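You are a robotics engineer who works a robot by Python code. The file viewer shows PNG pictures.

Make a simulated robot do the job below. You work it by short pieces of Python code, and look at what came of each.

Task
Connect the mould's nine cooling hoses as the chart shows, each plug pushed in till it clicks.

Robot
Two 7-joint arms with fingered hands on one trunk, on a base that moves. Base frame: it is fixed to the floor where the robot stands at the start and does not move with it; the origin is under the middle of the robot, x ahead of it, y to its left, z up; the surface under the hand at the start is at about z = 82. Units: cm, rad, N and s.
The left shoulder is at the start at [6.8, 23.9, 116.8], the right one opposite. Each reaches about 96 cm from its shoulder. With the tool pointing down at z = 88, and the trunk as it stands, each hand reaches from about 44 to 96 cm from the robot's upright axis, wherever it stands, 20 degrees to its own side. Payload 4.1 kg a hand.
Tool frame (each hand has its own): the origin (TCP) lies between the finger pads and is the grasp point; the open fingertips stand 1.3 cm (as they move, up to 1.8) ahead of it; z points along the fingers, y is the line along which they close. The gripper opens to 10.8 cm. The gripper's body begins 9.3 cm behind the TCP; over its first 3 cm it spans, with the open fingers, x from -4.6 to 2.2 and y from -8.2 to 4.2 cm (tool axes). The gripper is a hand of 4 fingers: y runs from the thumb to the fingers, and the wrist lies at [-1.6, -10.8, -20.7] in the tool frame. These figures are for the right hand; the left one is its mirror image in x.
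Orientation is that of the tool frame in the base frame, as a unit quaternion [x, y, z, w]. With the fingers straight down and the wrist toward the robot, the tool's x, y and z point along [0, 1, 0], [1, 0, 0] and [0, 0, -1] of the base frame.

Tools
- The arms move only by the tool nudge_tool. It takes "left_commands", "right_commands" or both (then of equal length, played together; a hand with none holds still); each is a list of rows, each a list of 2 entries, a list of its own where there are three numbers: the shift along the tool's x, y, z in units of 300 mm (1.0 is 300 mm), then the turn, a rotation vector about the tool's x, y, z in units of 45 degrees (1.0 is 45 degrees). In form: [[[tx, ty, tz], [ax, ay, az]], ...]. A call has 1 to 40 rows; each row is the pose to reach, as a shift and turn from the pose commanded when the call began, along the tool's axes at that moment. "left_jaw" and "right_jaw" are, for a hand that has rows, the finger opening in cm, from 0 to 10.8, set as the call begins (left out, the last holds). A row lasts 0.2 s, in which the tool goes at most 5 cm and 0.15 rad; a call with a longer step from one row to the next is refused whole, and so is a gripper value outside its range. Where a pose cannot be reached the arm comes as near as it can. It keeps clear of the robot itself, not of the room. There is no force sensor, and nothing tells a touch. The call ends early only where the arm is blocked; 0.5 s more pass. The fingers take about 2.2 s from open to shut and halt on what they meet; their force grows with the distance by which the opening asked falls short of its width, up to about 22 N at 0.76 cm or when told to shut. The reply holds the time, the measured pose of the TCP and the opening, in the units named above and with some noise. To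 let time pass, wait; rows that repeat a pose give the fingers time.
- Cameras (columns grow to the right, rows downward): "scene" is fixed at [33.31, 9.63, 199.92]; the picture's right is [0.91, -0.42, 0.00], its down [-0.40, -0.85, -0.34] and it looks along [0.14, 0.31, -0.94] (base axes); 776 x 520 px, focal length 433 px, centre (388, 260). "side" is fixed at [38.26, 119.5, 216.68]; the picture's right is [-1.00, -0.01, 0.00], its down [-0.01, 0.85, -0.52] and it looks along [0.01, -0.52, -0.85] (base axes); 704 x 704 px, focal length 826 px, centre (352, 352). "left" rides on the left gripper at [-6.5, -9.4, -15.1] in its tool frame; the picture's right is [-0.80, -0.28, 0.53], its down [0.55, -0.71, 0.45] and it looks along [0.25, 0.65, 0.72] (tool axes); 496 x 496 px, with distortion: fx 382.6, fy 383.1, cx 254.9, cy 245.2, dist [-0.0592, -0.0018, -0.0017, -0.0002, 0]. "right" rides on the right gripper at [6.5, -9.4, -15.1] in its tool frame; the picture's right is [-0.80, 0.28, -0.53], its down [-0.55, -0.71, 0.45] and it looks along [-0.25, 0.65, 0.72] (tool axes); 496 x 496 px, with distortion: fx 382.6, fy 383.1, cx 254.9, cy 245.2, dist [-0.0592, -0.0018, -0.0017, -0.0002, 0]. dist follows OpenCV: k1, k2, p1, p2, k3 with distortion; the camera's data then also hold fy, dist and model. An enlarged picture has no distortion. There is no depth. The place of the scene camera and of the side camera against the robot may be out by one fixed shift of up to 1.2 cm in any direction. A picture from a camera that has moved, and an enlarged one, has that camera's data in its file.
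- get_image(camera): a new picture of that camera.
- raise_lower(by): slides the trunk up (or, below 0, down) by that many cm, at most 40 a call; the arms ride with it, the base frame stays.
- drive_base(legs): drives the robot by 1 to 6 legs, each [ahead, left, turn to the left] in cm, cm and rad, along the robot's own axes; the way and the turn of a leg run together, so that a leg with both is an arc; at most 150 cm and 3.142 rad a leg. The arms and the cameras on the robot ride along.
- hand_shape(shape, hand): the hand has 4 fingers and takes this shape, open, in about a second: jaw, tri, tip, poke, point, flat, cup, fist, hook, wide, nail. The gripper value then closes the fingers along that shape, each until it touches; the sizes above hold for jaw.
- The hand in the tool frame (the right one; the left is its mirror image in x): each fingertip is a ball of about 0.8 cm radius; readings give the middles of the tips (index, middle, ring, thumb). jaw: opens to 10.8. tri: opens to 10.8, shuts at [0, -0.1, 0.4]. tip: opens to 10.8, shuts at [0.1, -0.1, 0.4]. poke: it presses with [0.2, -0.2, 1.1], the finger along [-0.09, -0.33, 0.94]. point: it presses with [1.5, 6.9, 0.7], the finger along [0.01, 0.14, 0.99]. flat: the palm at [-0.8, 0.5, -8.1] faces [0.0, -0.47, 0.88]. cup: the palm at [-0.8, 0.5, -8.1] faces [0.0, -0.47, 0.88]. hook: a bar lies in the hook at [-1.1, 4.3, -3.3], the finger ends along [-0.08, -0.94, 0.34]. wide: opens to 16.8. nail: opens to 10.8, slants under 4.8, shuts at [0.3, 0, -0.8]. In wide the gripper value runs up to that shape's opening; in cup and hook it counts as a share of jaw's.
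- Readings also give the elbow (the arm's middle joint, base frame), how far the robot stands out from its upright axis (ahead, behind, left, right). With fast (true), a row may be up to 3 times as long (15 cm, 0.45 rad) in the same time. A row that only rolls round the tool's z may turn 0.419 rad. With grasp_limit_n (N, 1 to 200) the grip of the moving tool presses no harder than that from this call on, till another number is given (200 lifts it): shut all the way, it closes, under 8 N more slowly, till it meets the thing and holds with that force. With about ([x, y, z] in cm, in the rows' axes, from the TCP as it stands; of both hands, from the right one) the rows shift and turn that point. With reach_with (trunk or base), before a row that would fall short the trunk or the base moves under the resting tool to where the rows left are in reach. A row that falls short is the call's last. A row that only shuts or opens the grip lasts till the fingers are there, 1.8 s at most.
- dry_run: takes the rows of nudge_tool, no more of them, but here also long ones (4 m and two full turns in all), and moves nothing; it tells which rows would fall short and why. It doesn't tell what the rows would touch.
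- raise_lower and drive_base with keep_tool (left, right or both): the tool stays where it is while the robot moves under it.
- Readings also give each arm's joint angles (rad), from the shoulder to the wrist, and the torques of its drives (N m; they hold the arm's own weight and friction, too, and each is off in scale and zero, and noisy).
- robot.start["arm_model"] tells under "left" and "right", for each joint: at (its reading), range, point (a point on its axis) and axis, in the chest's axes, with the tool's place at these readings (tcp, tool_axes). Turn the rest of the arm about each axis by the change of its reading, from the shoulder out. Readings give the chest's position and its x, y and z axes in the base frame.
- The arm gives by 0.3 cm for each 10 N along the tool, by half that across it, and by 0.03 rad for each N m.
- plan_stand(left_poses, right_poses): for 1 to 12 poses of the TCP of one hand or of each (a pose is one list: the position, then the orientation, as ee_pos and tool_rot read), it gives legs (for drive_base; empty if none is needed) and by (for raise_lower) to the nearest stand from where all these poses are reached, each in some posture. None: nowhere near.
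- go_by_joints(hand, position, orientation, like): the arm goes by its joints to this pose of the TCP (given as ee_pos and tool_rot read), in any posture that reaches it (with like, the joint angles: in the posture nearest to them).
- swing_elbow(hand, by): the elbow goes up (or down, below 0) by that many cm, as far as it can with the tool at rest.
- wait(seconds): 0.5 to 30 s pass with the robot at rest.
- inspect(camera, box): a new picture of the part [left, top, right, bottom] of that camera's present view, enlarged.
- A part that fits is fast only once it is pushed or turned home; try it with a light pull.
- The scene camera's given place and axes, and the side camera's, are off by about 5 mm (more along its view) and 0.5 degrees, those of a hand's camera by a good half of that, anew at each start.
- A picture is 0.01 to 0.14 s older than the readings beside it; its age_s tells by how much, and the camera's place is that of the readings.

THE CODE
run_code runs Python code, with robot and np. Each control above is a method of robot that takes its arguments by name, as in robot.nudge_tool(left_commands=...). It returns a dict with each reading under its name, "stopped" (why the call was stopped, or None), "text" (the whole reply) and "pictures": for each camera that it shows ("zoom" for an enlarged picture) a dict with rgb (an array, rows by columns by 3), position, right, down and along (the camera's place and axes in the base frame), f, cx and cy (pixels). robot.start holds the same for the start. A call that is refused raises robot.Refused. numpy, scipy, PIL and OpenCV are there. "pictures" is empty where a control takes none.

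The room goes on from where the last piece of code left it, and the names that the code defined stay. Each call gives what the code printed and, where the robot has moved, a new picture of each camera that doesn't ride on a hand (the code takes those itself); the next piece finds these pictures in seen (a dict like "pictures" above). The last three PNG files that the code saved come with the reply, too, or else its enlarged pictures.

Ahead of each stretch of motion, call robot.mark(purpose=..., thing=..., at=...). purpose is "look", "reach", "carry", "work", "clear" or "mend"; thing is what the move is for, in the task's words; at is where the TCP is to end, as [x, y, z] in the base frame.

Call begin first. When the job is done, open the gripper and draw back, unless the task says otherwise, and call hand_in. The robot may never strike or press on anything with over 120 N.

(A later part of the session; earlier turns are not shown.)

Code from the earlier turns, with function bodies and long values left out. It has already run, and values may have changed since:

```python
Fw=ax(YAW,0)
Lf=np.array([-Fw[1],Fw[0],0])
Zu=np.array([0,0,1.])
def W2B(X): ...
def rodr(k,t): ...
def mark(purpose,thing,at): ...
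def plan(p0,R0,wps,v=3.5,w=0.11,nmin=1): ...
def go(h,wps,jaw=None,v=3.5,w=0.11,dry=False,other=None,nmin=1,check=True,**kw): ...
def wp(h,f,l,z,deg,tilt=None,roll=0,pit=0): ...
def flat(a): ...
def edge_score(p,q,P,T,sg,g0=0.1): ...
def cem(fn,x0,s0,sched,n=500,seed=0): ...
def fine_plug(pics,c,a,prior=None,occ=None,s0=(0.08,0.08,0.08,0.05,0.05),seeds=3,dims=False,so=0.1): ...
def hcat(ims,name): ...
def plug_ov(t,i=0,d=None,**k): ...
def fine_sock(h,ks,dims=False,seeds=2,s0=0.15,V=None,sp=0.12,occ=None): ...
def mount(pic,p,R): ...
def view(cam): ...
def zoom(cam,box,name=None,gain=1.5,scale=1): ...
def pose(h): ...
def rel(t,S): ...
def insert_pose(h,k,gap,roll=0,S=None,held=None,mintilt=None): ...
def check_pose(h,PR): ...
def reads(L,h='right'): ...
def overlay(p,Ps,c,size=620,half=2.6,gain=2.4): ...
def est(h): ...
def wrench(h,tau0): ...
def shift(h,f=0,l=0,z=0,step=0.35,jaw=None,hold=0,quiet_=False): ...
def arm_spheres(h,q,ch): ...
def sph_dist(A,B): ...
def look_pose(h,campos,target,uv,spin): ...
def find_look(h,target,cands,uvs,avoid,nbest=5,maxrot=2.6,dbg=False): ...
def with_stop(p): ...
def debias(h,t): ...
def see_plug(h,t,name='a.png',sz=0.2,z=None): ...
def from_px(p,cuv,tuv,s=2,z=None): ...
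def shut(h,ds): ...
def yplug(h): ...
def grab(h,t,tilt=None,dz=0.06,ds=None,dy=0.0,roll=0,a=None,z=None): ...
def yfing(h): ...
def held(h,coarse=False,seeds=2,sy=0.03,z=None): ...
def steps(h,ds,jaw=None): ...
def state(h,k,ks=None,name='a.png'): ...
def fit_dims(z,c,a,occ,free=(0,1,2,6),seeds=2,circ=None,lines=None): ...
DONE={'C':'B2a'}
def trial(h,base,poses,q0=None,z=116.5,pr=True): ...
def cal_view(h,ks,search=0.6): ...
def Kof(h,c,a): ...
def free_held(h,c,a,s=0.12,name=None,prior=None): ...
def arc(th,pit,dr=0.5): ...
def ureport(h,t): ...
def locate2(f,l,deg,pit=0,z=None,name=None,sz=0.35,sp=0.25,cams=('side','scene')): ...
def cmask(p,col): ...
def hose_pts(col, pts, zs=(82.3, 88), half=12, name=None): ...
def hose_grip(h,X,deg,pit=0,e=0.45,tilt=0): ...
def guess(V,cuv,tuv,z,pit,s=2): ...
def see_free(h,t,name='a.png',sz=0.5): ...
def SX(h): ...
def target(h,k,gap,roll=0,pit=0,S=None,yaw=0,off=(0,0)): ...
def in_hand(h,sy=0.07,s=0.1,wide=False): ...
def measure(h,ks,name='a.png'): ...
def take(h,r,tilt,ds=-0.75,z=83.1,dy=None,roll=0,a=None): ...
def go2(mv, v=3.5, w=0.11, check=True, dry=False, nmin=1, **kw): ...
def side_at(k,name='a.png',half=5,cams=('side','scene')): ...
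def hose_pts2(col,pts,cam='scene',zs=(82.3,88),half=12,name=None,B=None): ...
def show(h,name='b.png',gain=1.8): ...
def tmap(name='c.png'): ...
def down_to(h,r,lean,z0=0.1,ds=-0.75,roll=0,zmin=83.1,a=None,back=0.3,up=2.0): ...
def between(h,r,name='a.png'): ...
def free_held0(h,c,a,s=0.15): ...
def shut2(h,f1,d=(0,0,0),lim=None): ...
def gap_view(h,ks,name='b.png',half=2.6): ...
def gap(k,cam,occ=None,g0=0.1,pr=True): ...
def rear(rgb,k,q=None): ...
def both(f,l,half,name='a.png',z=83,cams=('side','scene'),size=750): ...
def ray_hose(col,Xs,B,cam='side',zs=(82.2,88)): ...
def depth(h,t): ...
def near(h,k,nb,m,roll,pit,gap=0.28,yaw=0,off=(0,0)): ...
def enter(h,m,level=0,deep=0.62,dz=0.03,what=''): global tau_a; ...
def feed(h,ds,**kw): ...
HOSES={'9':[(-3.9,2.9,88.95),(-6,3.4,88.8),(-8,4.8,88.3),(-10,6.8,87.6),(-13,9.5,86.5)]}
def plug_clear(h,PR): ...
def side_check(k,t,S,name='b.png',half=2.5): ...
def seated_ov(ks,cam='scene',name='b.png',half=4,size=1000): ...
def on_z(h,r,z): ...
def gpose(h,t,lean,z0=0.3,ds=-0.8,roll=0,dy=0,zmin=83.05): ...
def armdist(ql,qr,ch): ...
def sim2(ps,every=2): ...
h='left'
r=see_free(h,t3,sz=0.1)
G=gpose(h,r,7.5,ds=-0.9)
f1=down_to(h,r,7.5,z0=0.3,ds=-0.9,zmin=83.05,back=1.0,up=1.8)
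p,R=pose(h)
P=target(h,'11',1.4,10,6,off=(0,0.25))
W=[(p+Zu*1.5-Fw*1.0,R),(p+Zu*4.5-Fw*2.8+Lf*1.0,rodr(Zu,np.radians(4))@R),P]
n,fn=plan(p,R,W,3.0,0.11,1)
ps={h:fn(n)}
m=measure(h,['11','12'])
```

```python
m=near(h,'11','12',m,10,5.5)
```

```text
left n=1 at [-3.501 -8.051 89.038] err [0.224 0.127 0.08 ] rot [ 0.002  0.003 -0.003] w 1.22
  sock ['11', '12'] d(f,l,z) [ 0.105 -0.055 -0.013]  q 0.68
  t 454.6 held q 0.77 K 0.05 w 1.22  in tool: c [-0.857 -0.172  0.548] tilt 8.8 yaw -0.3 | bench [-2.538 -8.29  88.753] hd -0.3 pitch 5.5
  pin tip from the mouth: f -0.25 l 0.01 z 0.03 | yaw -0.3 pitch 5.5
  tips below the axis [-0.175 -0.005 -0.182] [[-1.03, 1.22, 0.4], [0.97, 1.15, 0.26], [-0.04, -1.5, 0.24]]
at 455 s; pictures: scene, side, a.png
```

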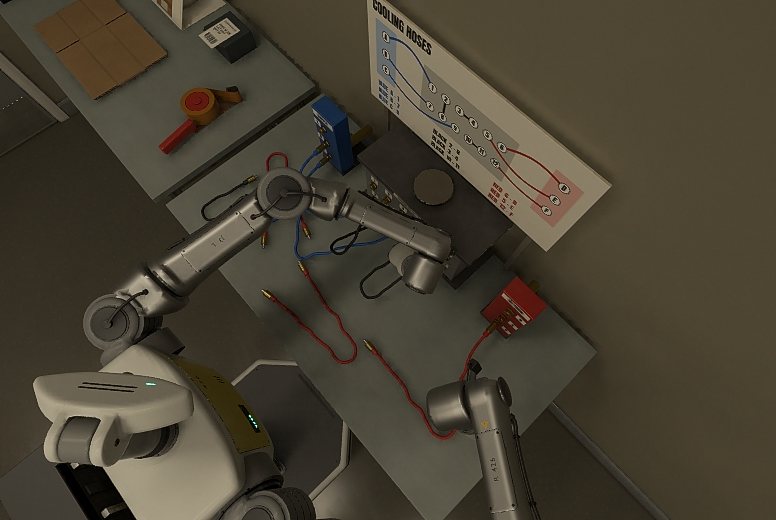

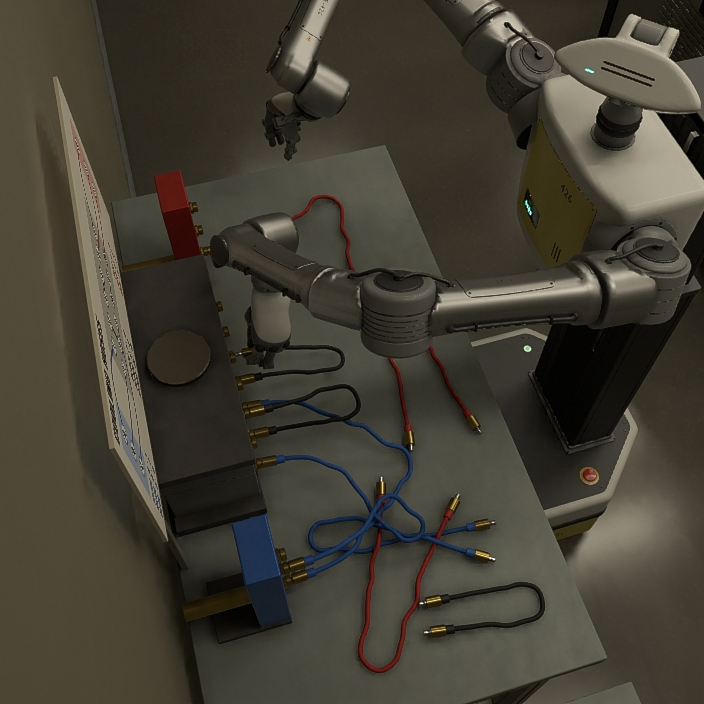

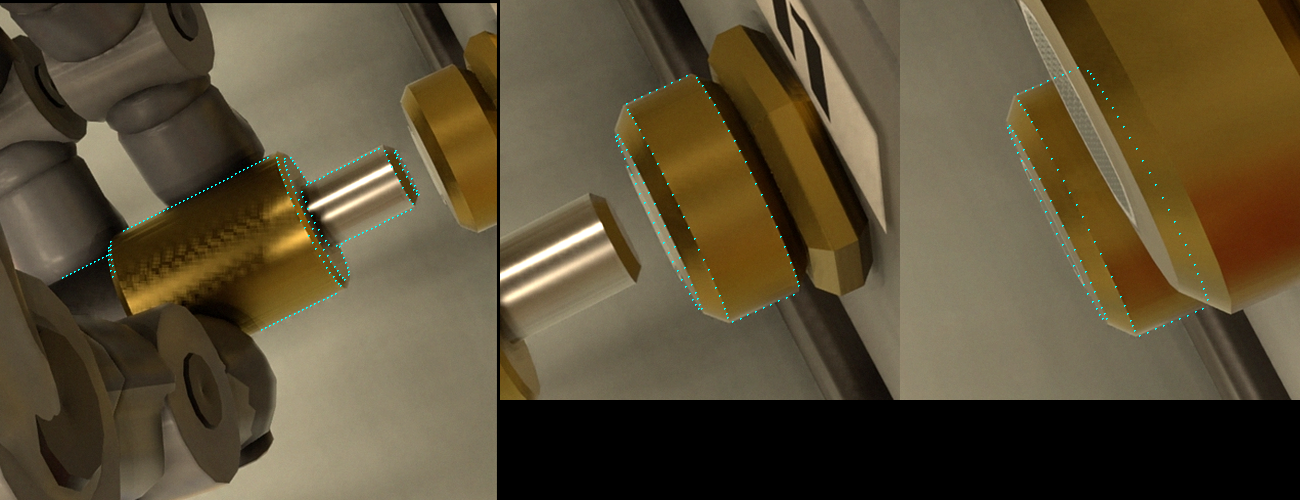

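```python
enter(h,m,level=2,what='black hose plug into socket 11')
t=in_hand(h);depth(h,t);rel(t,m['S']);hcat([t['ov']],'b.png');side_at('11',name='a.png',half=3.5,cams=('side',))
```

```text
feed: asked [ 0.878 -0.011  0.118] went [0.674 0.001 0.076] force change [ 5.5 -0.2  1. ] total [ 5.5 -0.2  1. ] w 1.19
  t 455.7 held q 0.64 K 0.02 w 1.19  in tool: c [-0.835 -0.204  0.549] tilt 9.5 yaw -0.4 | bench [-1.945 -8.284 88.875] hd -0.4 pitch 2.9
  tips below the axis [-0.182  0.029 -0.176] [[-1.03, 1.22, 0.4], [0.88, 1.13, 0.29], [-0.04, -1.5, 0.24]]
  pin tip from the mouth: f 0.35 l 0.01 z 0.04 | yaw -0.4 pitch 2.9
at 456 s; pictures: scene, side, b.png, a.png
```

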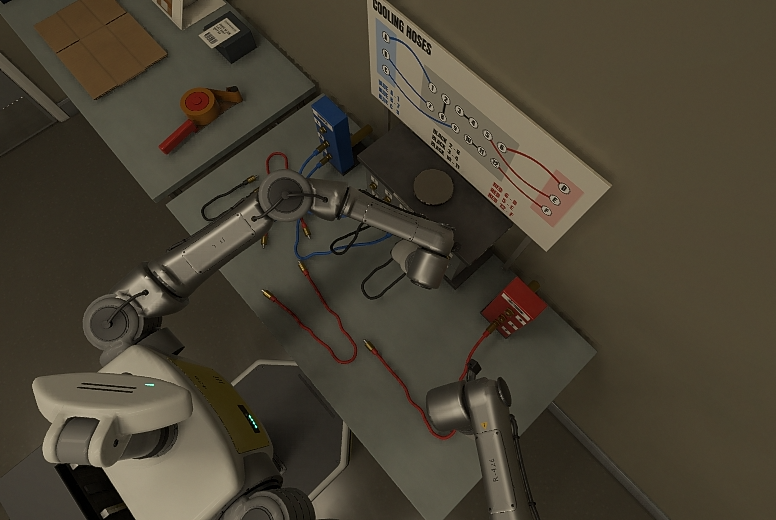

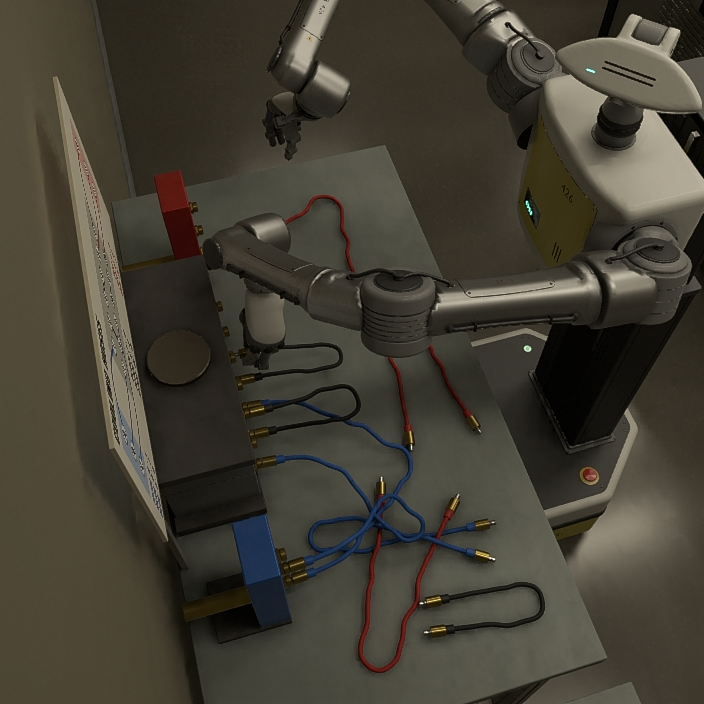

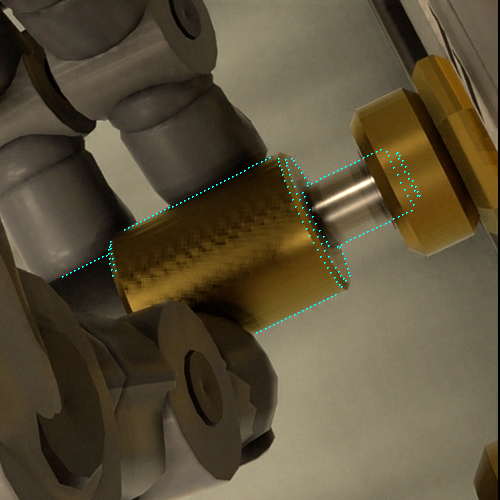

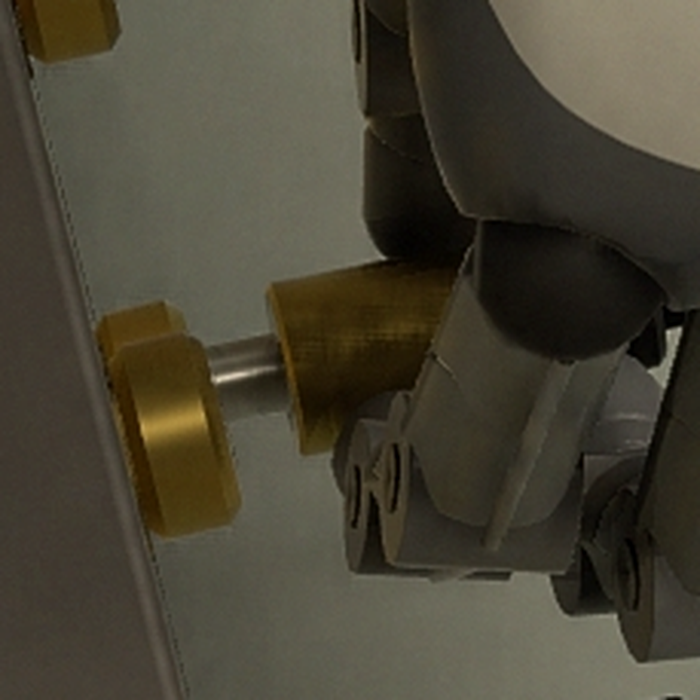

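```python
feed(h,[(0.4,0,0,.7),(0.8,0,0,1.4),(1.15,0,0,1.8),(1.42,0,0,1.8)])
t=in_hand(h);depth(h,t);rel(t,m['S']);hcat([t['ov']],'b.png');side_at('11',name='a.png',half=3.5,cams=('side',))
```

```text
feed: asked [1.428 0.    0.104] went [0.965 0.105 0.265] force change [11.8 -0.1 -1.6] total [17.2 -0.  -0.4] w 1.2
  t 457.0 held q 0.13 K -0.01 w 1.20  in tool: c [-1.618 -0.229  0.856] tilt 9.3 yaw 2.6 | bench [-0.123 -8.18  88.981] hd 2.3 pitch 0.4
  tips below the axis [-0.41  -0.218 -0.358] [[-0.97, 1.09, 0.34], [0.94, 1.04, 0.22], [-0.04, -1.5, 0.24]]
  pin tip from the mouth: f 2.17 l 0.23 z 0.05 | yaw 2.3 pitch 0.4
at 457 s; pictures: scene, side, b.png, a.png
```

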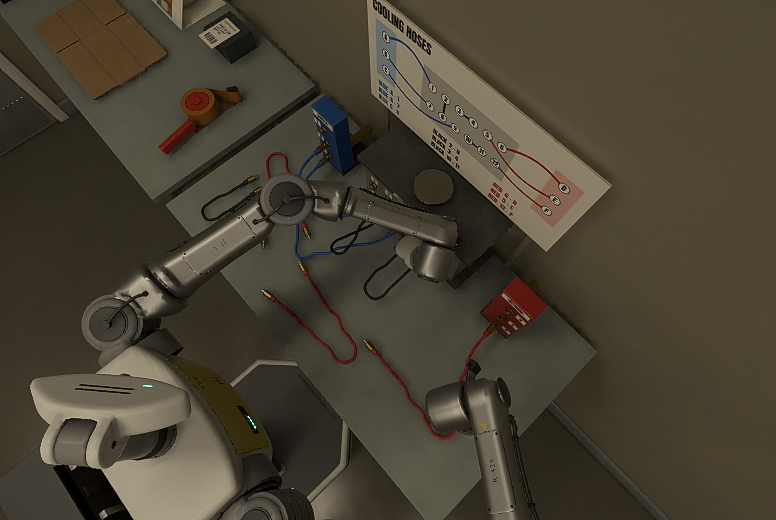

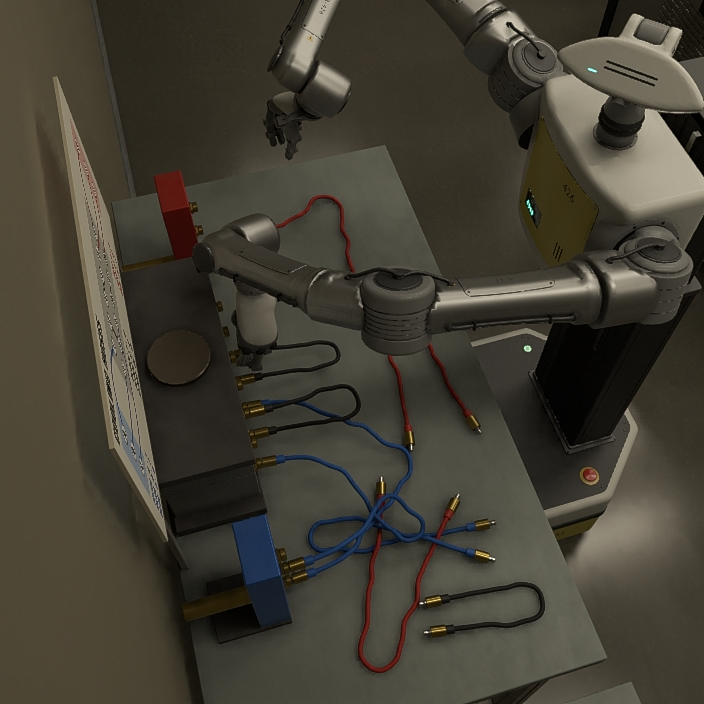

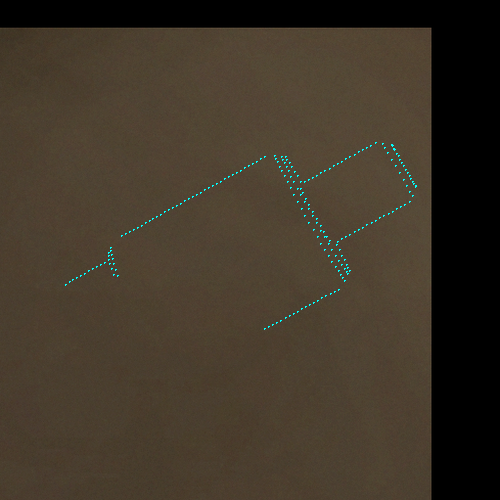

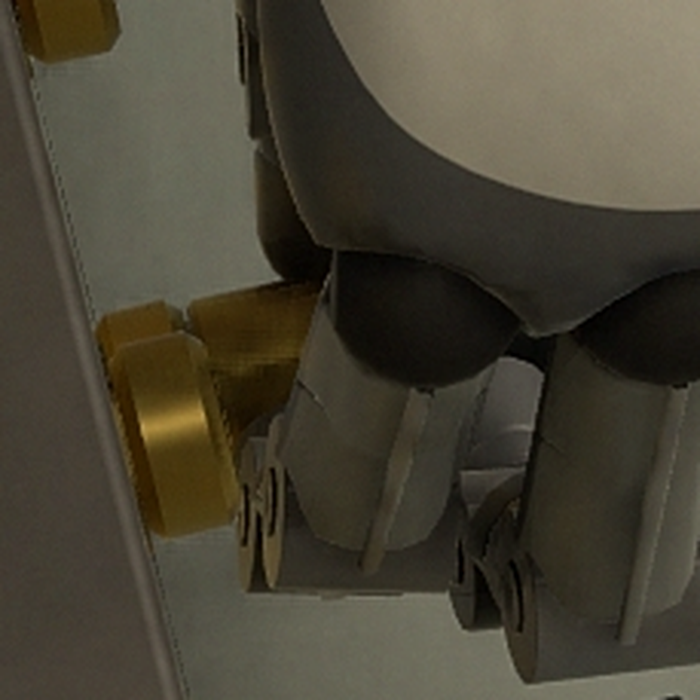

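```python
mark('work','light pull on the black hose plug in socket 11',pose(h)[0]-Fw*0.1)
feed(h,[(-0.5,0,0),(-1.0,0,0)])
side_at('11',name='a.png',half=3.5,cams=('side',));tmap()
```

```text
feed: asked [-1.  0.  0.] went [-0.108 -0.114 -0.059] force change [-23.9  -0.1  -3.4] total [-6.7 -0.4 -4. ] w 1.2
at 458 s; pictures: scene, side, a.png, c.png
```

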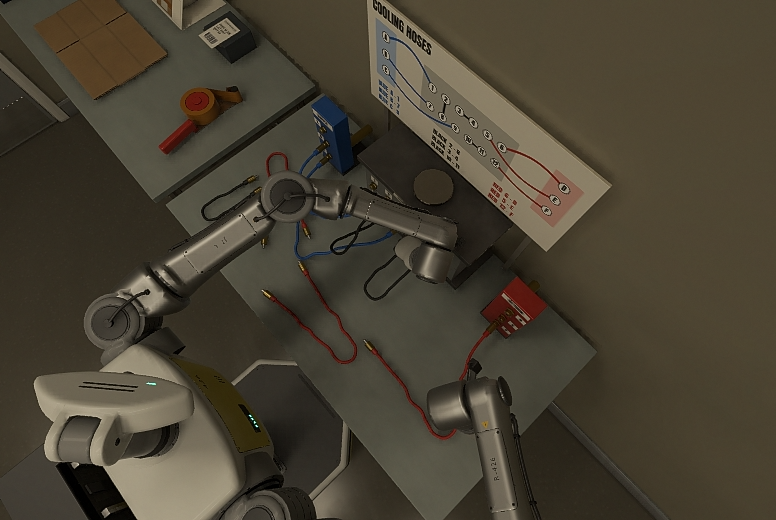

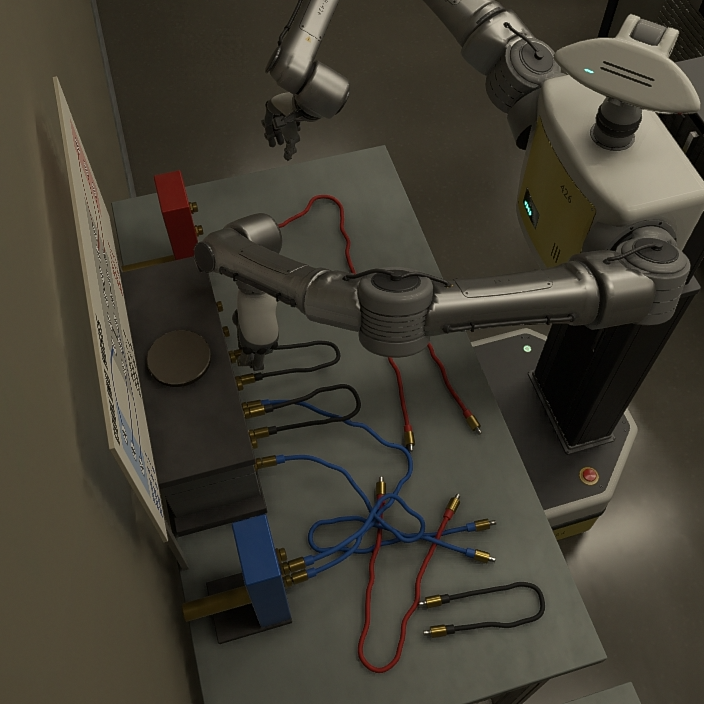

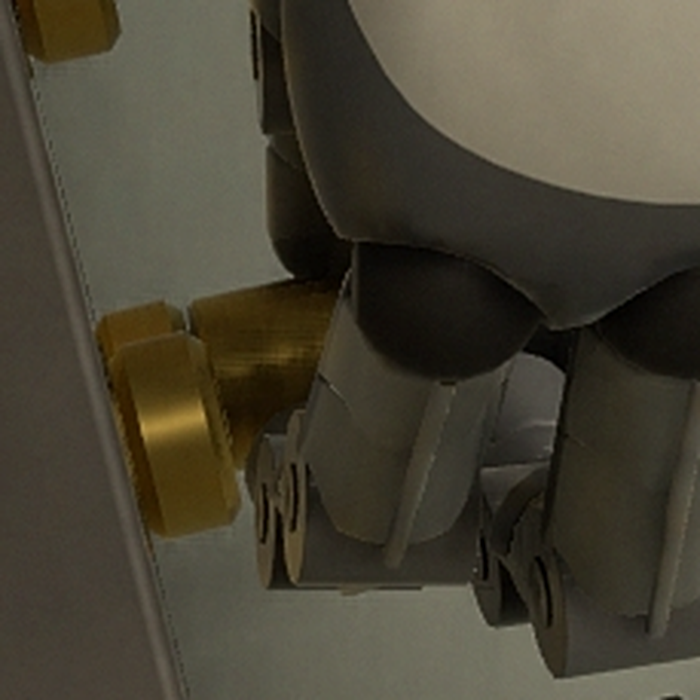

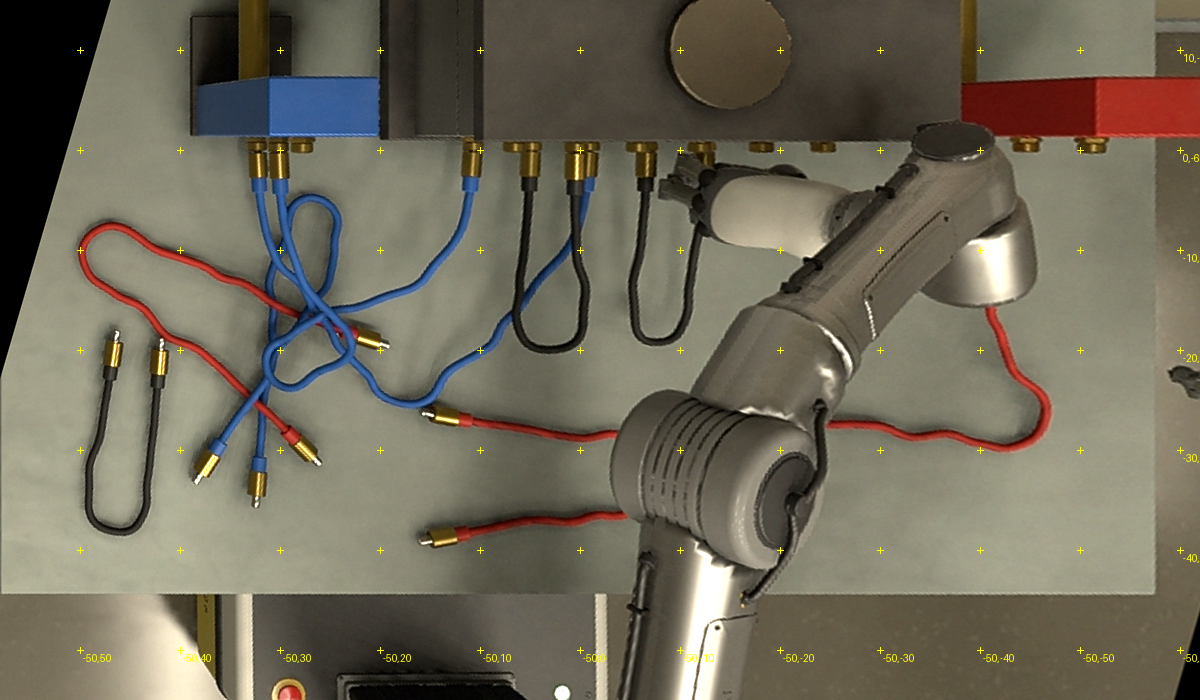

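```python
DONE['11']='K3b'
tb=locate2(-26.3,-18,72,cams=('scene',),name='a.png')
t3n=locate2(-26.6,13.6,80);t3f=locate2(-38.7,14.2,97)
for bl in(-7.7,0,6):
    print('base',bl)
    q=trial('right',(-70.2,bl),[wp('right',-26,-20,95,60,tilt=7),wp('right',-28,0,95,80,tilt=7),gpose('right',t3n,7),wp('right',-27,-10,96,50,tilt=7),wp('right',-15,-32,96,10,tilt=7),wp('right',-3,-34,94.8,0,tilt=12)])
    q=trial('right',(-70.2,bl),[wp('right',-26,-20,95,60,tilt=7),wp('right',-36,0,95,90,tilt=7),gpose('right',t3f,7),wp('right',-27,0,100,50,tilt=7),wp('right',-3,-8.25,97.3,0,tilt=12,roll=10)])
```

```text
[-26.869 -17.928  82.902] hd 73.9 pitch 0.9 inl 15 [28]
[-26.415  13.883  82.871] hd 78.8 pitch -1.4 inl 119 [93, 82]
[-38.541  14.077  82.842] hd 100.3 pitch -0.6 inl 110 [93, 82]
base -7.7
  [-26. -20.  95.] err 0.001 mg 0.15 worst 0.001 0.14 [ 1.9  0.8 -1.8  2.4 -2.   1.5 -0.6] elbow [-29. -43. 135.] 
  [-28.   0.  95.] err 0.000 mg 0.44 worst 0.001 0.17 [ 2.1  0.4 -1.7  2.1 -1.9  1.3 -0.7] elbow [-28. -25. 137.] 
  [-26.6  13.1  83.2] err 0.000 mg 0.35 worst 0.000 0.35 [ 1.9 -0.1 -1.8  1.6 -2.   1.3 -0.7] elbow [-28. -13. 125.] hand:bench 3.1
  [-27. -10.  96.] err 0.000 mg 0.38 worst 0.000 0.38 [ 2.1  0.5 -1.9  2.1 -1.7  1.4 -0.4] elbow [-29. -29. 139.] 
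  [-15. -32.  96.] err 0.000 mg 0.49 worst 0.000 0.39 [ 1.9  0.9 -2.   1.9 -1.7  1.5 -0.5] elbow [-31. -48. 135.] 
  [ -3.  -34.   94.8] err 0.000 mg 0.49 worst 0.000 0.48 [ 1.8  0.8 -1.9  1.4 -1.7  1.5 -0.6] elbow [-28. -45. 131.] hand:sD 2.1
  [-26. -20.  95.] err 0.001 mg 0.15 worst 0.001 0.14 [ 1.9  0.8 -1.8  2.4 -2.   1.5 -0.6] elbow [-29. -43. 135.] 
  [-36.   0.  95.] err 0.000 mg 0.26 worst 0.001 0.14 [ 2.2  0.3 -1.7  2.3 -1.9  1.3 -0.6] elbow [-30. -21. 138.] 
  [-38.4  13.2  83.1] err 0.000 mg 0.28 worst 0.000 0.28 [ 2.  -0.1 -1.7  1.9 -2.1  1.3 -0.7] elbow [-30.  -9. 126.] hand:bench 3.0
  [-27.   0. 100.] err 0.000 mg 0.57 worst 0.000 0.32 [ 2.2  0.3 -1.7  1.9 -1.5  1.4 -0.5] elbow [-31. -22. 140.] 
  [-3.  -8.2 97.3] err 0.000 mg 0.48 worst 0.000 0.48 [ 1.9  0.4 -1.9  1.1 -1.4  1.5 -0.5] elbow [-25. -28. 131.] hand:s6 2.1
base 0
  [-26. -20.  95.] err 0.001 mg 0.05 worst 0.001 0.05 [ 1.8  1.1 -1.8  2.5 -2.1  1.5 -0.8] elbow [-34. -47. 132.] 
  [-28.   0.  95.] err 0.000 mg 0.25 worst 0.001 0.06 [ 2.   0.6 -1.7  2.3 -2.   1.3 -0.7] elbow [-27. -25. 136.] 
  [-26.6  13.1  83.2] err 0.000 mg 0.50 worst 0.000 0.29 [ 1.9  0.1 -1.8  1.8 -2.1  1.3 -0.6] elbow [-26. -10. 126.] hand:bench 3.1
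  [-27. -10.  96.] err 0.000 mg 0.22 worst 0.000 0.22 [ 2.1  0.7 -1.9  2.3 -1.8  1.4 -0.4] elbow [-29. -29. 139.] 
  [-15. -32.  96.] err 0.000 mg 0.47 worst 0.000 0.23 [ 1.9  1.1 -2.   1.9 -1.8  1.5 -0.6] elbow [-35. -47. 133.] 
  [ -3.  -34.   94.8] err 0.000 mg 0.50 worst 0.000 0.47 [ 1.7  1.  -1.9  1.5 -1.8  1.5 -0.7] elbow [-30. -44. 130.] hand:sD 2.1
  [-26. -20.  95.] err 0.001 mg 0.05 worst 0.001 0.05 [ 1.8  1.1 -1.8  2.5 -2.1  1.5 -0.8] elbow [-34. -47. 132.] 
  [-36.   0.  95.] err 0.001 mg 0.05 worst 0.065 0.03 [ 2.1  0.4 -1.7  2.5 -2.   1.4 -0.5] elbow [-28. -20. 138.] 
  [-38.4  13.2  83.1] err 0.000 mg 0.38 worst 0.001 0.08 [ 2.  -0.  -1.8  2.1 -2.2  1.3 -0.5] elbow [-28.  -5. 127.] hand:bench 3.0
  [-27.   0. 100.] err 0.000 mg 0.44 worst 0.000 0.37 [ 2.2  0.5 -1.8  2.1 -1.6  1.4 -0.4] elbow [-30. -21. 142.] 
  [-3.  -8.2 97.3] err 0.000 mg 0.51 worst 0.000 0.49 [ 1.9  0.6 -1.9  1.3 -1.5  1.5 -0.5] elbow [-25. -27. 132.] hand:s6 2.1
base 6
  [-26. -20.  95.] err 0.008 mg 0.03 worst 0.008 0.03 [ 1.7  1.4 -1.7  2.5 -2.2  1.4 -1. ] elbow [-41. -48. 130.] 
  [-28.   0.  95.] err 0.001 mg 0.12 worst 0.020 0.03 [ 1.9  0.7 -1.7  2.4 -2.1  1.4 -0.8] elbow [-27. -27. 134.] 
  [-26.6  13.1  83.2] err 0.000 mg 0.54 worst 0.001 0.16 [ 1.8  0.2 -1.9  2.  -2.1  1.3 -0.6] elbow [-25.  -9. 127.] hand:bench 3.1
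  [-27. -10.  96.] err 0.001 mg 0.12 worst 0.001 0.12 [ 2.   0.9 -1.9  2.4 -1.9  1.4 -0.4] elbow [-31. -30. 139.] 
  [-15. -32.  96.] err 0.000 mg 0.48 worst 0.001 0.14 [ 1.8  1.3 -1.9  1.9 -1.9  1.5 -0.7] elbow [-39. -46. 132.] 
  [ -3.  -34.   94.8] err 0.000 mg 0.53 worst 0.000 0.48 [ 1.7  1.1 -1.8  1.5 -1.9  1.5 -0.8] elbow [-33. -41. 129.] hand:sD 2.1
  [-26. -20.  95.] err 0.008 mg 0.03 worst 0.008 0.03 [ 1.7  1.4 -1.7  2.5 -2.2  1.4 -1. ] elbow [-41. -48. 130.] 
  [-36.   0.  95.] err 0.245 mg 0.03 worst 0.273 0.03 [ 2.   0.6 -1.7  2.5 -2.1  1.4 -0.6] elbow [-27. -22. 136.] 
  [-38.4  13.2  83.1] err 0.001 mg 0.25 worst 0.001 0.04 [ 1.9  0.1 -1.9  2.3 -2.3  1.4 -0.5] elbow [-27.  -3. 127.] hand:bench 3.0
  [-27.   0. 100.] err 0.000 mg 0.30 worst 0.001 0.21 [ 2.2  0.6 -1.8  2.2 -1.7  1.4 -0.4] elbow [-31. -20. 142.] 
  [-3.  -8.2 97.3] err 0.000 mg 0.52 worst 0.000 0.36 [ 1.9  0.7 -1.9  1.4 -1.5  1.5 -0.5] elbow [-26. -26. 132.] hand:s6 2.1
at 458 s; pictures: a.png
```

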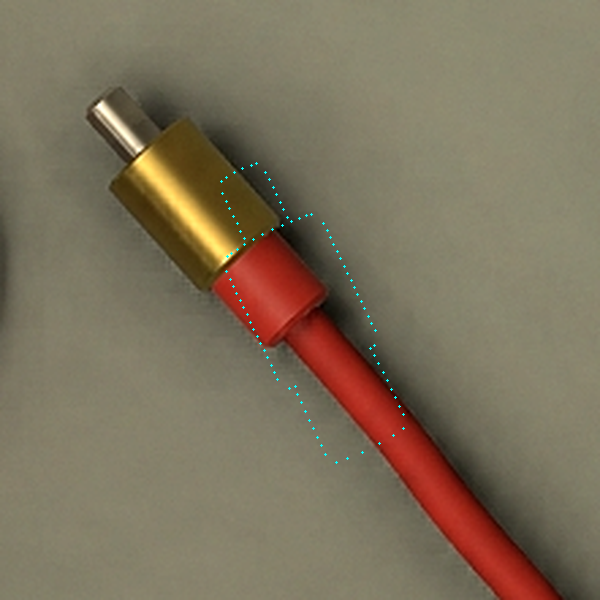

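```python
tb=locate2(-27.2,-15.5,88,cams=('scene',),name='a.png',sz=0.05)
G=gpose('right',tb,7,ds=-0.9);aa=flat(tb['a']);PRE=(G[0]-aa*2.8+Zu*4.2,G[1])
pl,Rl=pose('left')
WL=[(pl+Zu*2.5-Fw*1.3,Rl),wp('left',-9,-7,98,-8,tilt=10,roll=-8),wp('left',-20,10,106,-25,tilt=7),wp('left',-25,44,105,-40,tilt=7)]
WR=[wp('right',-24,-34,95,50,tilt=7),PRE]
ps=go2({'left':(WL,2.8,2),'right':(WR,2.7,10)},dry=True,v=4.2);sim2(ps)
```

```text
[-27.107 -15.52   82.928] hd 90.2 pitch 9.2 inl 79 [98]
24 rows: every row is in reach
left fingertips at the last pose, as now bent (base frame): [[21.6, 84.6, 104.8], [19.8, 85.2, 104.7], [16.8, 84.8, 111.9], [19.7, 82.5, 104.8]]
right fingertips at the last pose, as now bent (base frame): [[38.5, 24.4, 87.1], [39.1, 22.6, 86.9], [37.0, 19.3, 93.0], [34.5, 22.1, 87.1]]
0  left [-1.9 -8.1 89.4] e0.00 mg0.43 hand:('s4', 0.7) right [-19.1 -47.2  98. ] e0.00 mg0.40 hand:('bench', 17.9) (12.3, 'wrist', 'cam')
2  left [-2.5 -8.1 90.6] e0.00 mg0.42 hand:('s4', 1.2) right [-19.1 -47.2  98. ] e0.00 mg0.40 hand:('bench', 17.9) (11.9, 'wrist', 'cam')
4  left [-6.2 -7.7 95.4] e0.00 mg0.37 hand:('s4', 4.1) right [-19.1 -47.2  98. ] e0.00 mg0.40 hand:('bench', 17.9) (12.2, 'wrist', 'wrist')
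6  left [-11.   -5.8  99.7] e0.00 mg0.32 hand:('s4', 9.4) right [-19.1 -47.2  98. ] e0.00 mg0.40 hand:('bench', 17.9) (12.9, 'wrist', 'wrist')
8  left [-14.8  -1.3 102.9] e0.00 mg0.29 hand:('plate', 13.2) right [-19.1 -47.2  98. ] e0.00 mg0.40 hand:('bench', 17.9) (18.3, 'wrist', 'wrist')
10  left [-17.9   4.3 105.1] e0.00 mg0.28 hand:('plate', 16.4) right [-19.5 -46.3  97.9] e0.00 mg0.37 hand:('bench', 17.8) (23.8, 'fore', 'wrist')
12  left [-20.2  10.6 106. ] e0.00 mg0.28 hand:('plate', 18.7) right [-21.3 -42.1  97.2] e0.00 mg0.25 hand:('bench', 17.1) (27.6, 'cam', 'cam')
14  left [-21.8  17.2 106. ] e0.00 mg0.29 hand:('plate', 20.1) right [-23.  -37.4  96. ] e0.00 mg0.14 hand:('bench', 15.9) (30.3, 'cam', 'cam')
16  left [-23.2  23.8 105.9] e0.00 mg0.23 hand:('supply', 21.8) right [-24.3 -32.8  94.6] e0.00 mg0.07 hand:('bench', 14.5) (33.4, 'wrist', 'cam')
18  left [-24.2  30.5 105.7] e0.00 mg0.22 hand:('sA', 21.8) right [-25.5 -28.2  92.7] e0.00 mg0.03 hand:('bench', 12.5) (35.3, 'wrist', 'cam')
20  left [-24.8  37.2 105.4] e0.00 mg0.29 hand:('sA', 22.5) right [-26.4 -23.7  90.2] e0.02 mg0.03 hand:('bench', 10.1) (38.6, 'wrist', 'cam')
22  left [-25.   42.9 105.1] e0.00 mg0.39 hand:('things2', 20.8) right [-27.  -20.   87.8] e0.00 mg0.04 hand:('bench', 7.7) (42.6, 'wrist', 'wrist')
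23  left [-25.  44. 105.] e0.00 mg0.41 hand:('things2', 19.8) right [-27.1 -19.2  87.3] e0.00 mg0.05 hand:('bench', 7.2) (43.3, 'wrist', 'wrist')
at 458 s; pictures: scene, side, a.png
```

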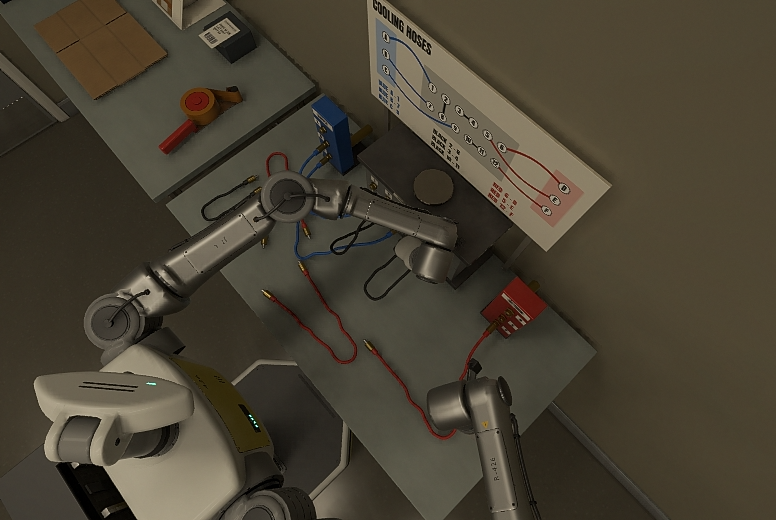

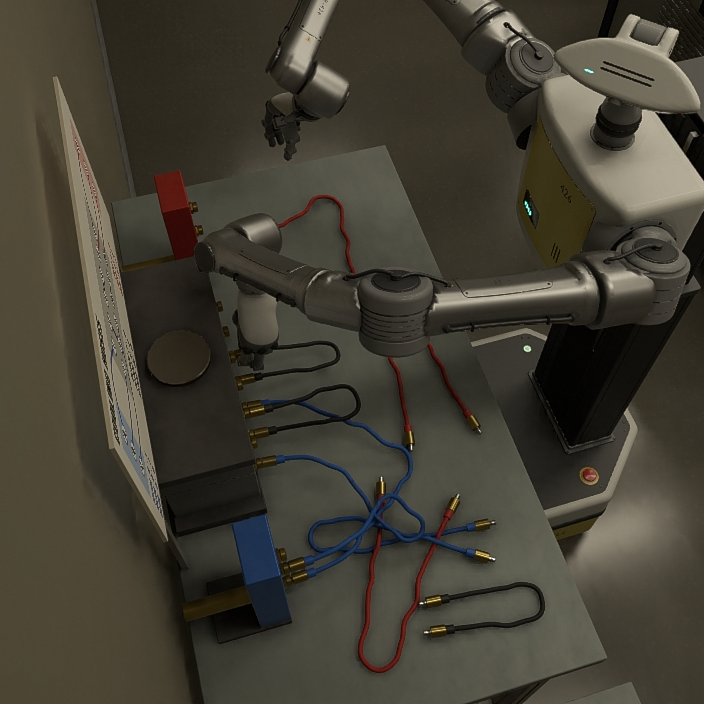

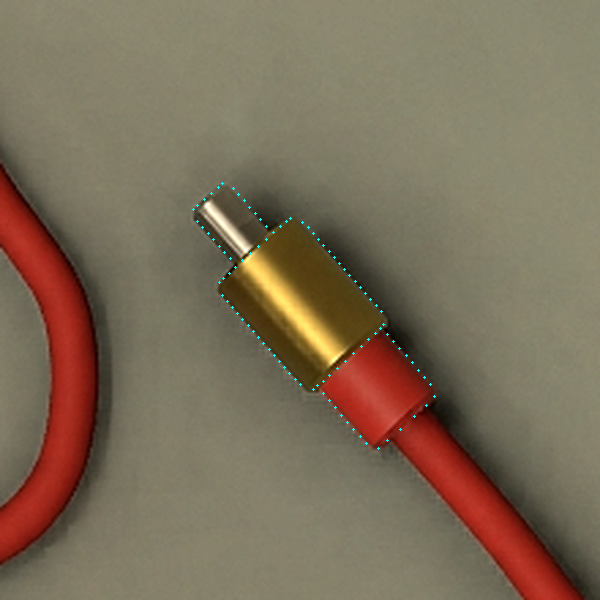

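```python
WR=[wp('right',-19.5,-31,93,45,tilt=7),PRE]
mark('reach','second plug of the red hose 12-F',PRE[0])
go2({'left':(WL,2.8,2),'right':(WR,2.7,9)},v=4.2)
h='right';tb['a']=flat(tb['a']);r=see_free(h,tb,sz=0.1);V=show(h)
```

```text
left n=23 at [-25.518  43.908 105.109] err [-0.518 -0.092  0.109] rot [-0.002  0.009  0.005] w 3.07
right n=23 at [-27.292 -19.246  87.394] err [-0.149 -0.001  0.112] rot [0.001 0.001 0.005] w 2.47
  seen q 0.79:  in tool: c [3.103 0.275 4.895] tilt 4.3 yaw 0.4 | bench [-27.054 -15.564  82.917] hd 90.1 pitch 2.7
at 465 s; pictures: scene, side, a.png, b.png
```

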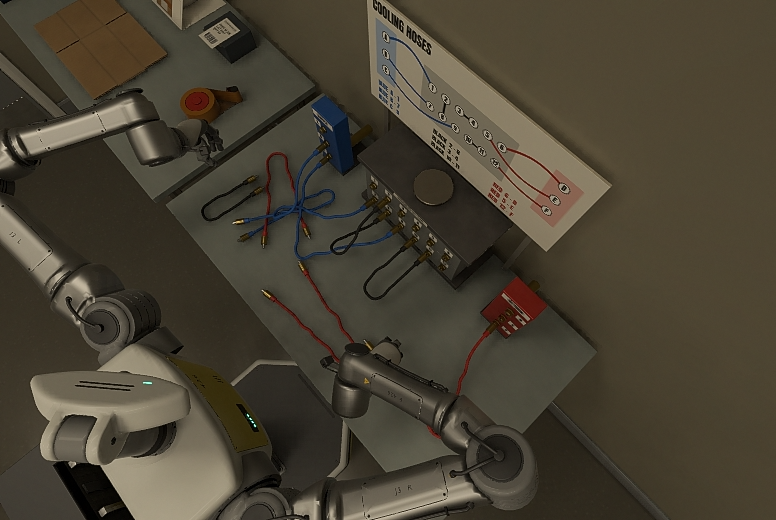

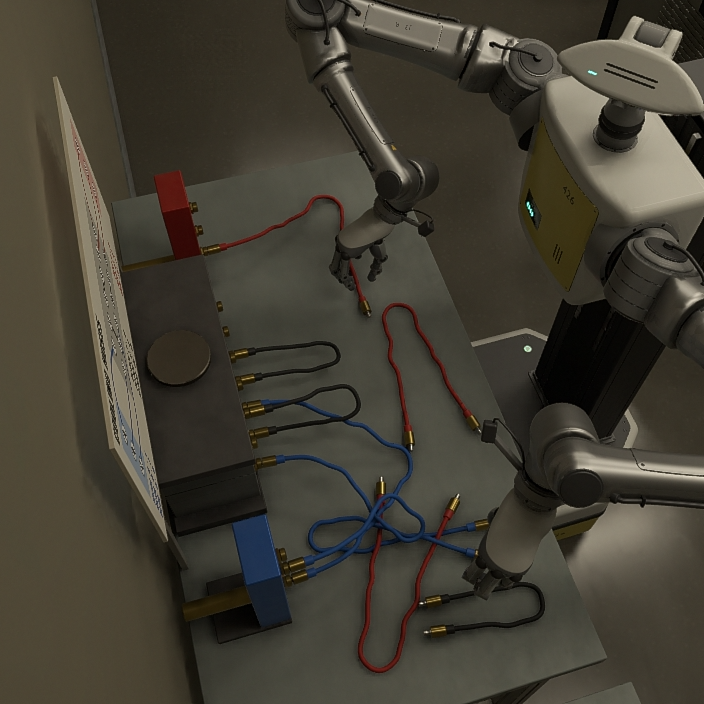

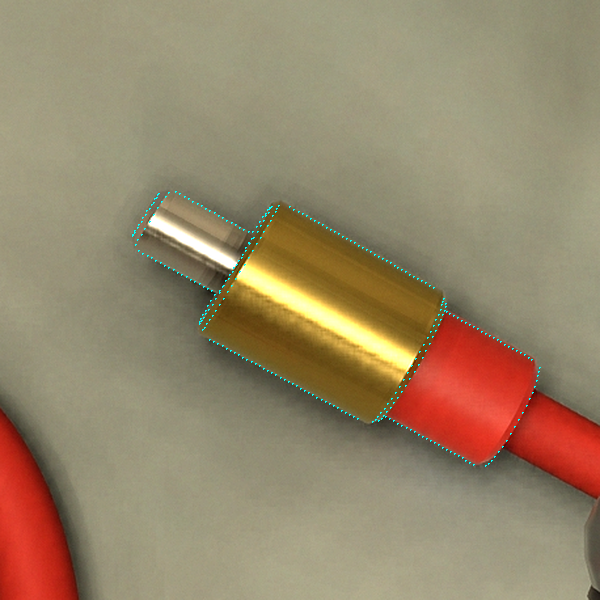

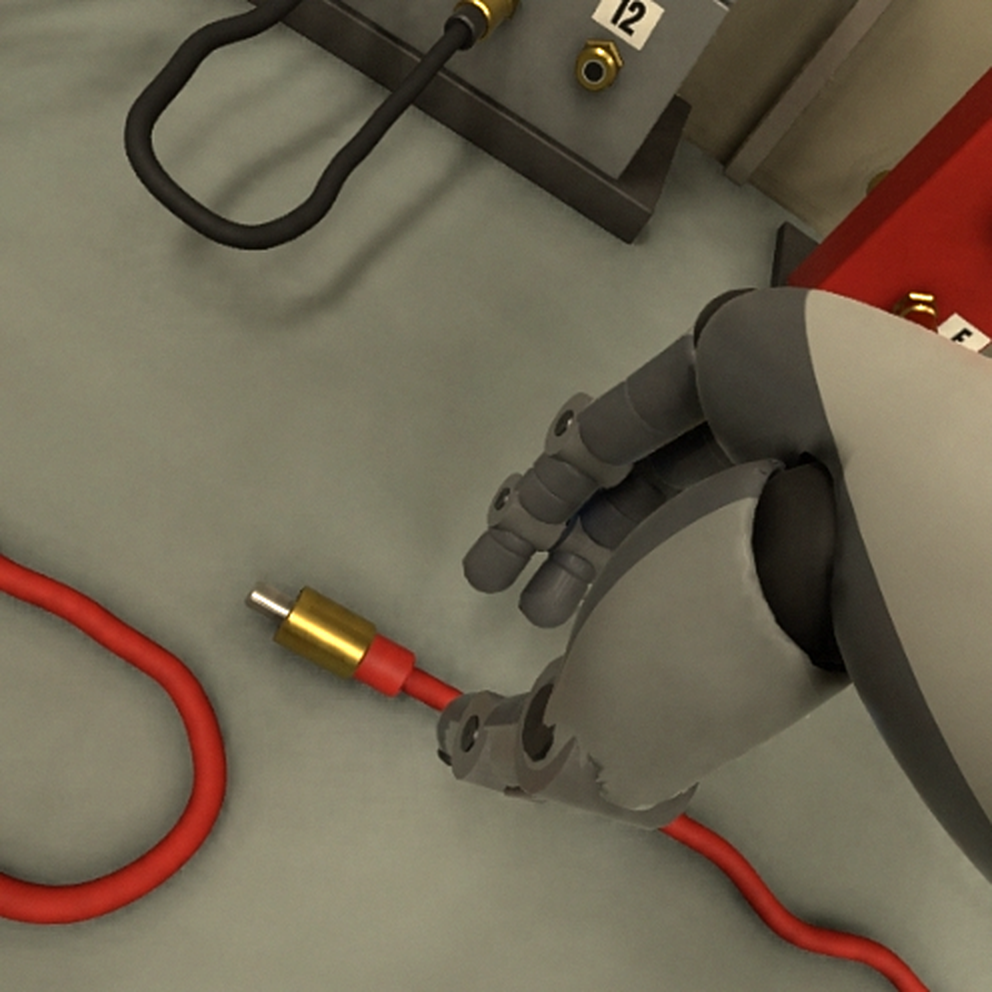

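```python
mark('reach','second plug of the red hose 12-F',gpose(h,r,7,ds=-0.85)[0])
f1=down_to(h,r,7,z0=0.3,ds=-0.85,zmin=83.05,back=0.6,up=1.8)
```

```text
right n=5 at [-27.146 -16.268  83.35 ] err [-0.043  0.181  0.176] rot [-0.    -0.004 -0.004] w 2.53
  force [-2.9  2.  -5.7]
  free q 0.76 w 2.53  in tool: c [ 0.771 -0.004  0.472] tilt 3.9 yaw -0.5 | bench [-27.147 -15.446  82.975] hd 90.3 pitch 3.0
  axis at the thumb (y,z) [0.002 0.419] s -0.77 tips below the axis (index, middle, thumb) [ 0.006 -0.103 -0.17 ] tips y [ 2.12  1.97 -2.18]
at 466 s; pictures: scene, side, a.png
```

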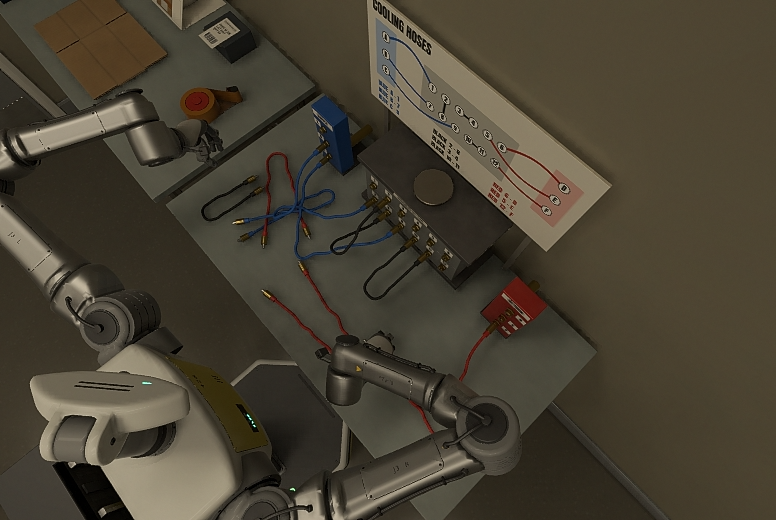

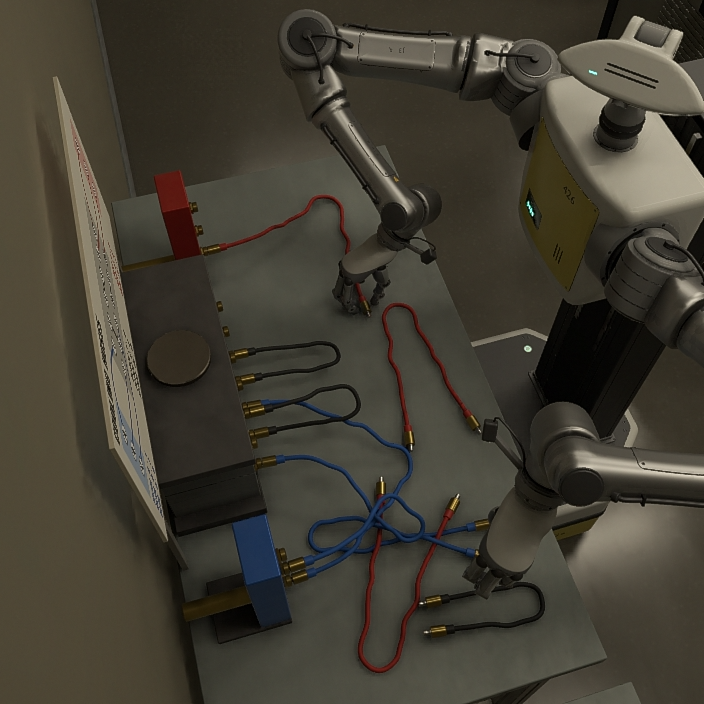

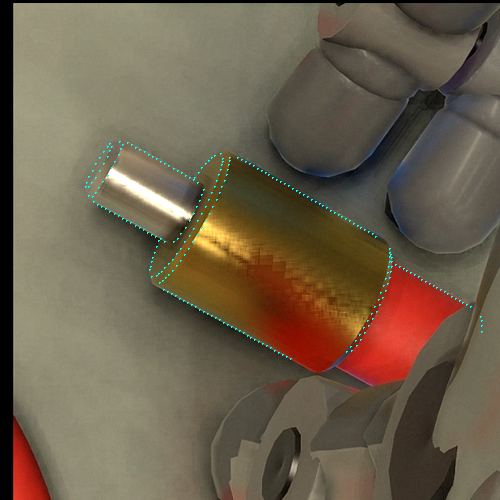

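```python
t=shut2(h,f1,d=(0,0,0),lim=200)
HOSES['11']=[(-3.8,-8.25,89),(-10,-8.4,88),(-16,-8,86.5),(-19.3,-5.5,85.5),(-16,-2.8,86.5),(-10,-2.6,88),(-3.8,-2.75,89)]
p,R=pose(h);P=target(h,'12',1.4,10,6.5,off=(0,0.25));print(W2B(P[0]))
W=[wp(h,-22,-17.5,87.5,62,tilt=7),wp(h,-13,-16,89.3,22,tilt=9,roll=6),P]
n,fn=plan(p,R,W,3.5,0.13,1);ps={h:fn(n)};sim2(ps,2)
for PR in ps[h][-6:]: print(plug_clear(h,PR))
go(h,W,w=0.13,dry=True)
```

```text
shut: force [-1.2 -1.7 -0.9] [[0.9, 1.25, 0.38], [-0.84, 1.17, 0.41], [-2.79, -0.86, -6.06], [-0.11, -1.86, 0.27]]
  t 467.2 held q 0.70 K 0.21 w 1.42  in tool: c [ 0.768 -0.161  0.418] tilt 2.6 yaw -3.1 | bench [-27.228 -15.53   82.995] hd 93.1 pitch 4.2
  tips below the axis [-0.044  0.066 -0.107]
[ -4.614 -13.946  89.207]
0  right [-26.6 -16.5  83.9] e0.00 mg0.14 hand:('bench', 3.8) (40.3, 'wrist', 'wrist')
2  right [-24.4 -17.2  86.1] e0.00 mg0.20 hand:('bench', 6.0) (38.9, 'wrist', 'wrist')
4  right [-21.7 -17.5  87.6] e0.00 mg0.31 hand:('bench', 7.5) (38.0, 'wrist', 'wrist')
6  right [-18.9 -17.2  88.5] e0.00 mg0.38 hand:('bench', 8.3) (38.2, 'wrist', 'fore')
8  right [-15.8 -16.6  89.1] e0.00 mg0.34 hand:('bench', 8.9) (37.2, 'wrist', 'wrist')
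10  right [-12.1 -15.8  89.3] e0.00 mg0.30 hand:('bench', 8.9) (35.9, 'wrist', 'wrist')
12  right [ -7.3 -14.6  89.3] e0.00 mg0.28 cam:('plate', 3.8) (36.5, 'cam', 'wrist')
14  right [ -4.6 -13.9  89.2] e0.00 mg0.27 cam:('plate', 1.5) (36.9, 'cam', 'wrist')
{}
{}
{}
{}
{'p11': 2.4, 'h11': 2.3}
{'p11': 1.8, 'h11': 2.1}
15 rows: every row is in reach
right fingertips at the last pose, as now bent (base frame): [[58.1, 33.4, 88.4], [56.4, 33.1, 88.2], [53.6, 33.3, 94.5], [56.4, 36.1, 88.9]]
at 467 s; pictures: scene, side, a.png
```

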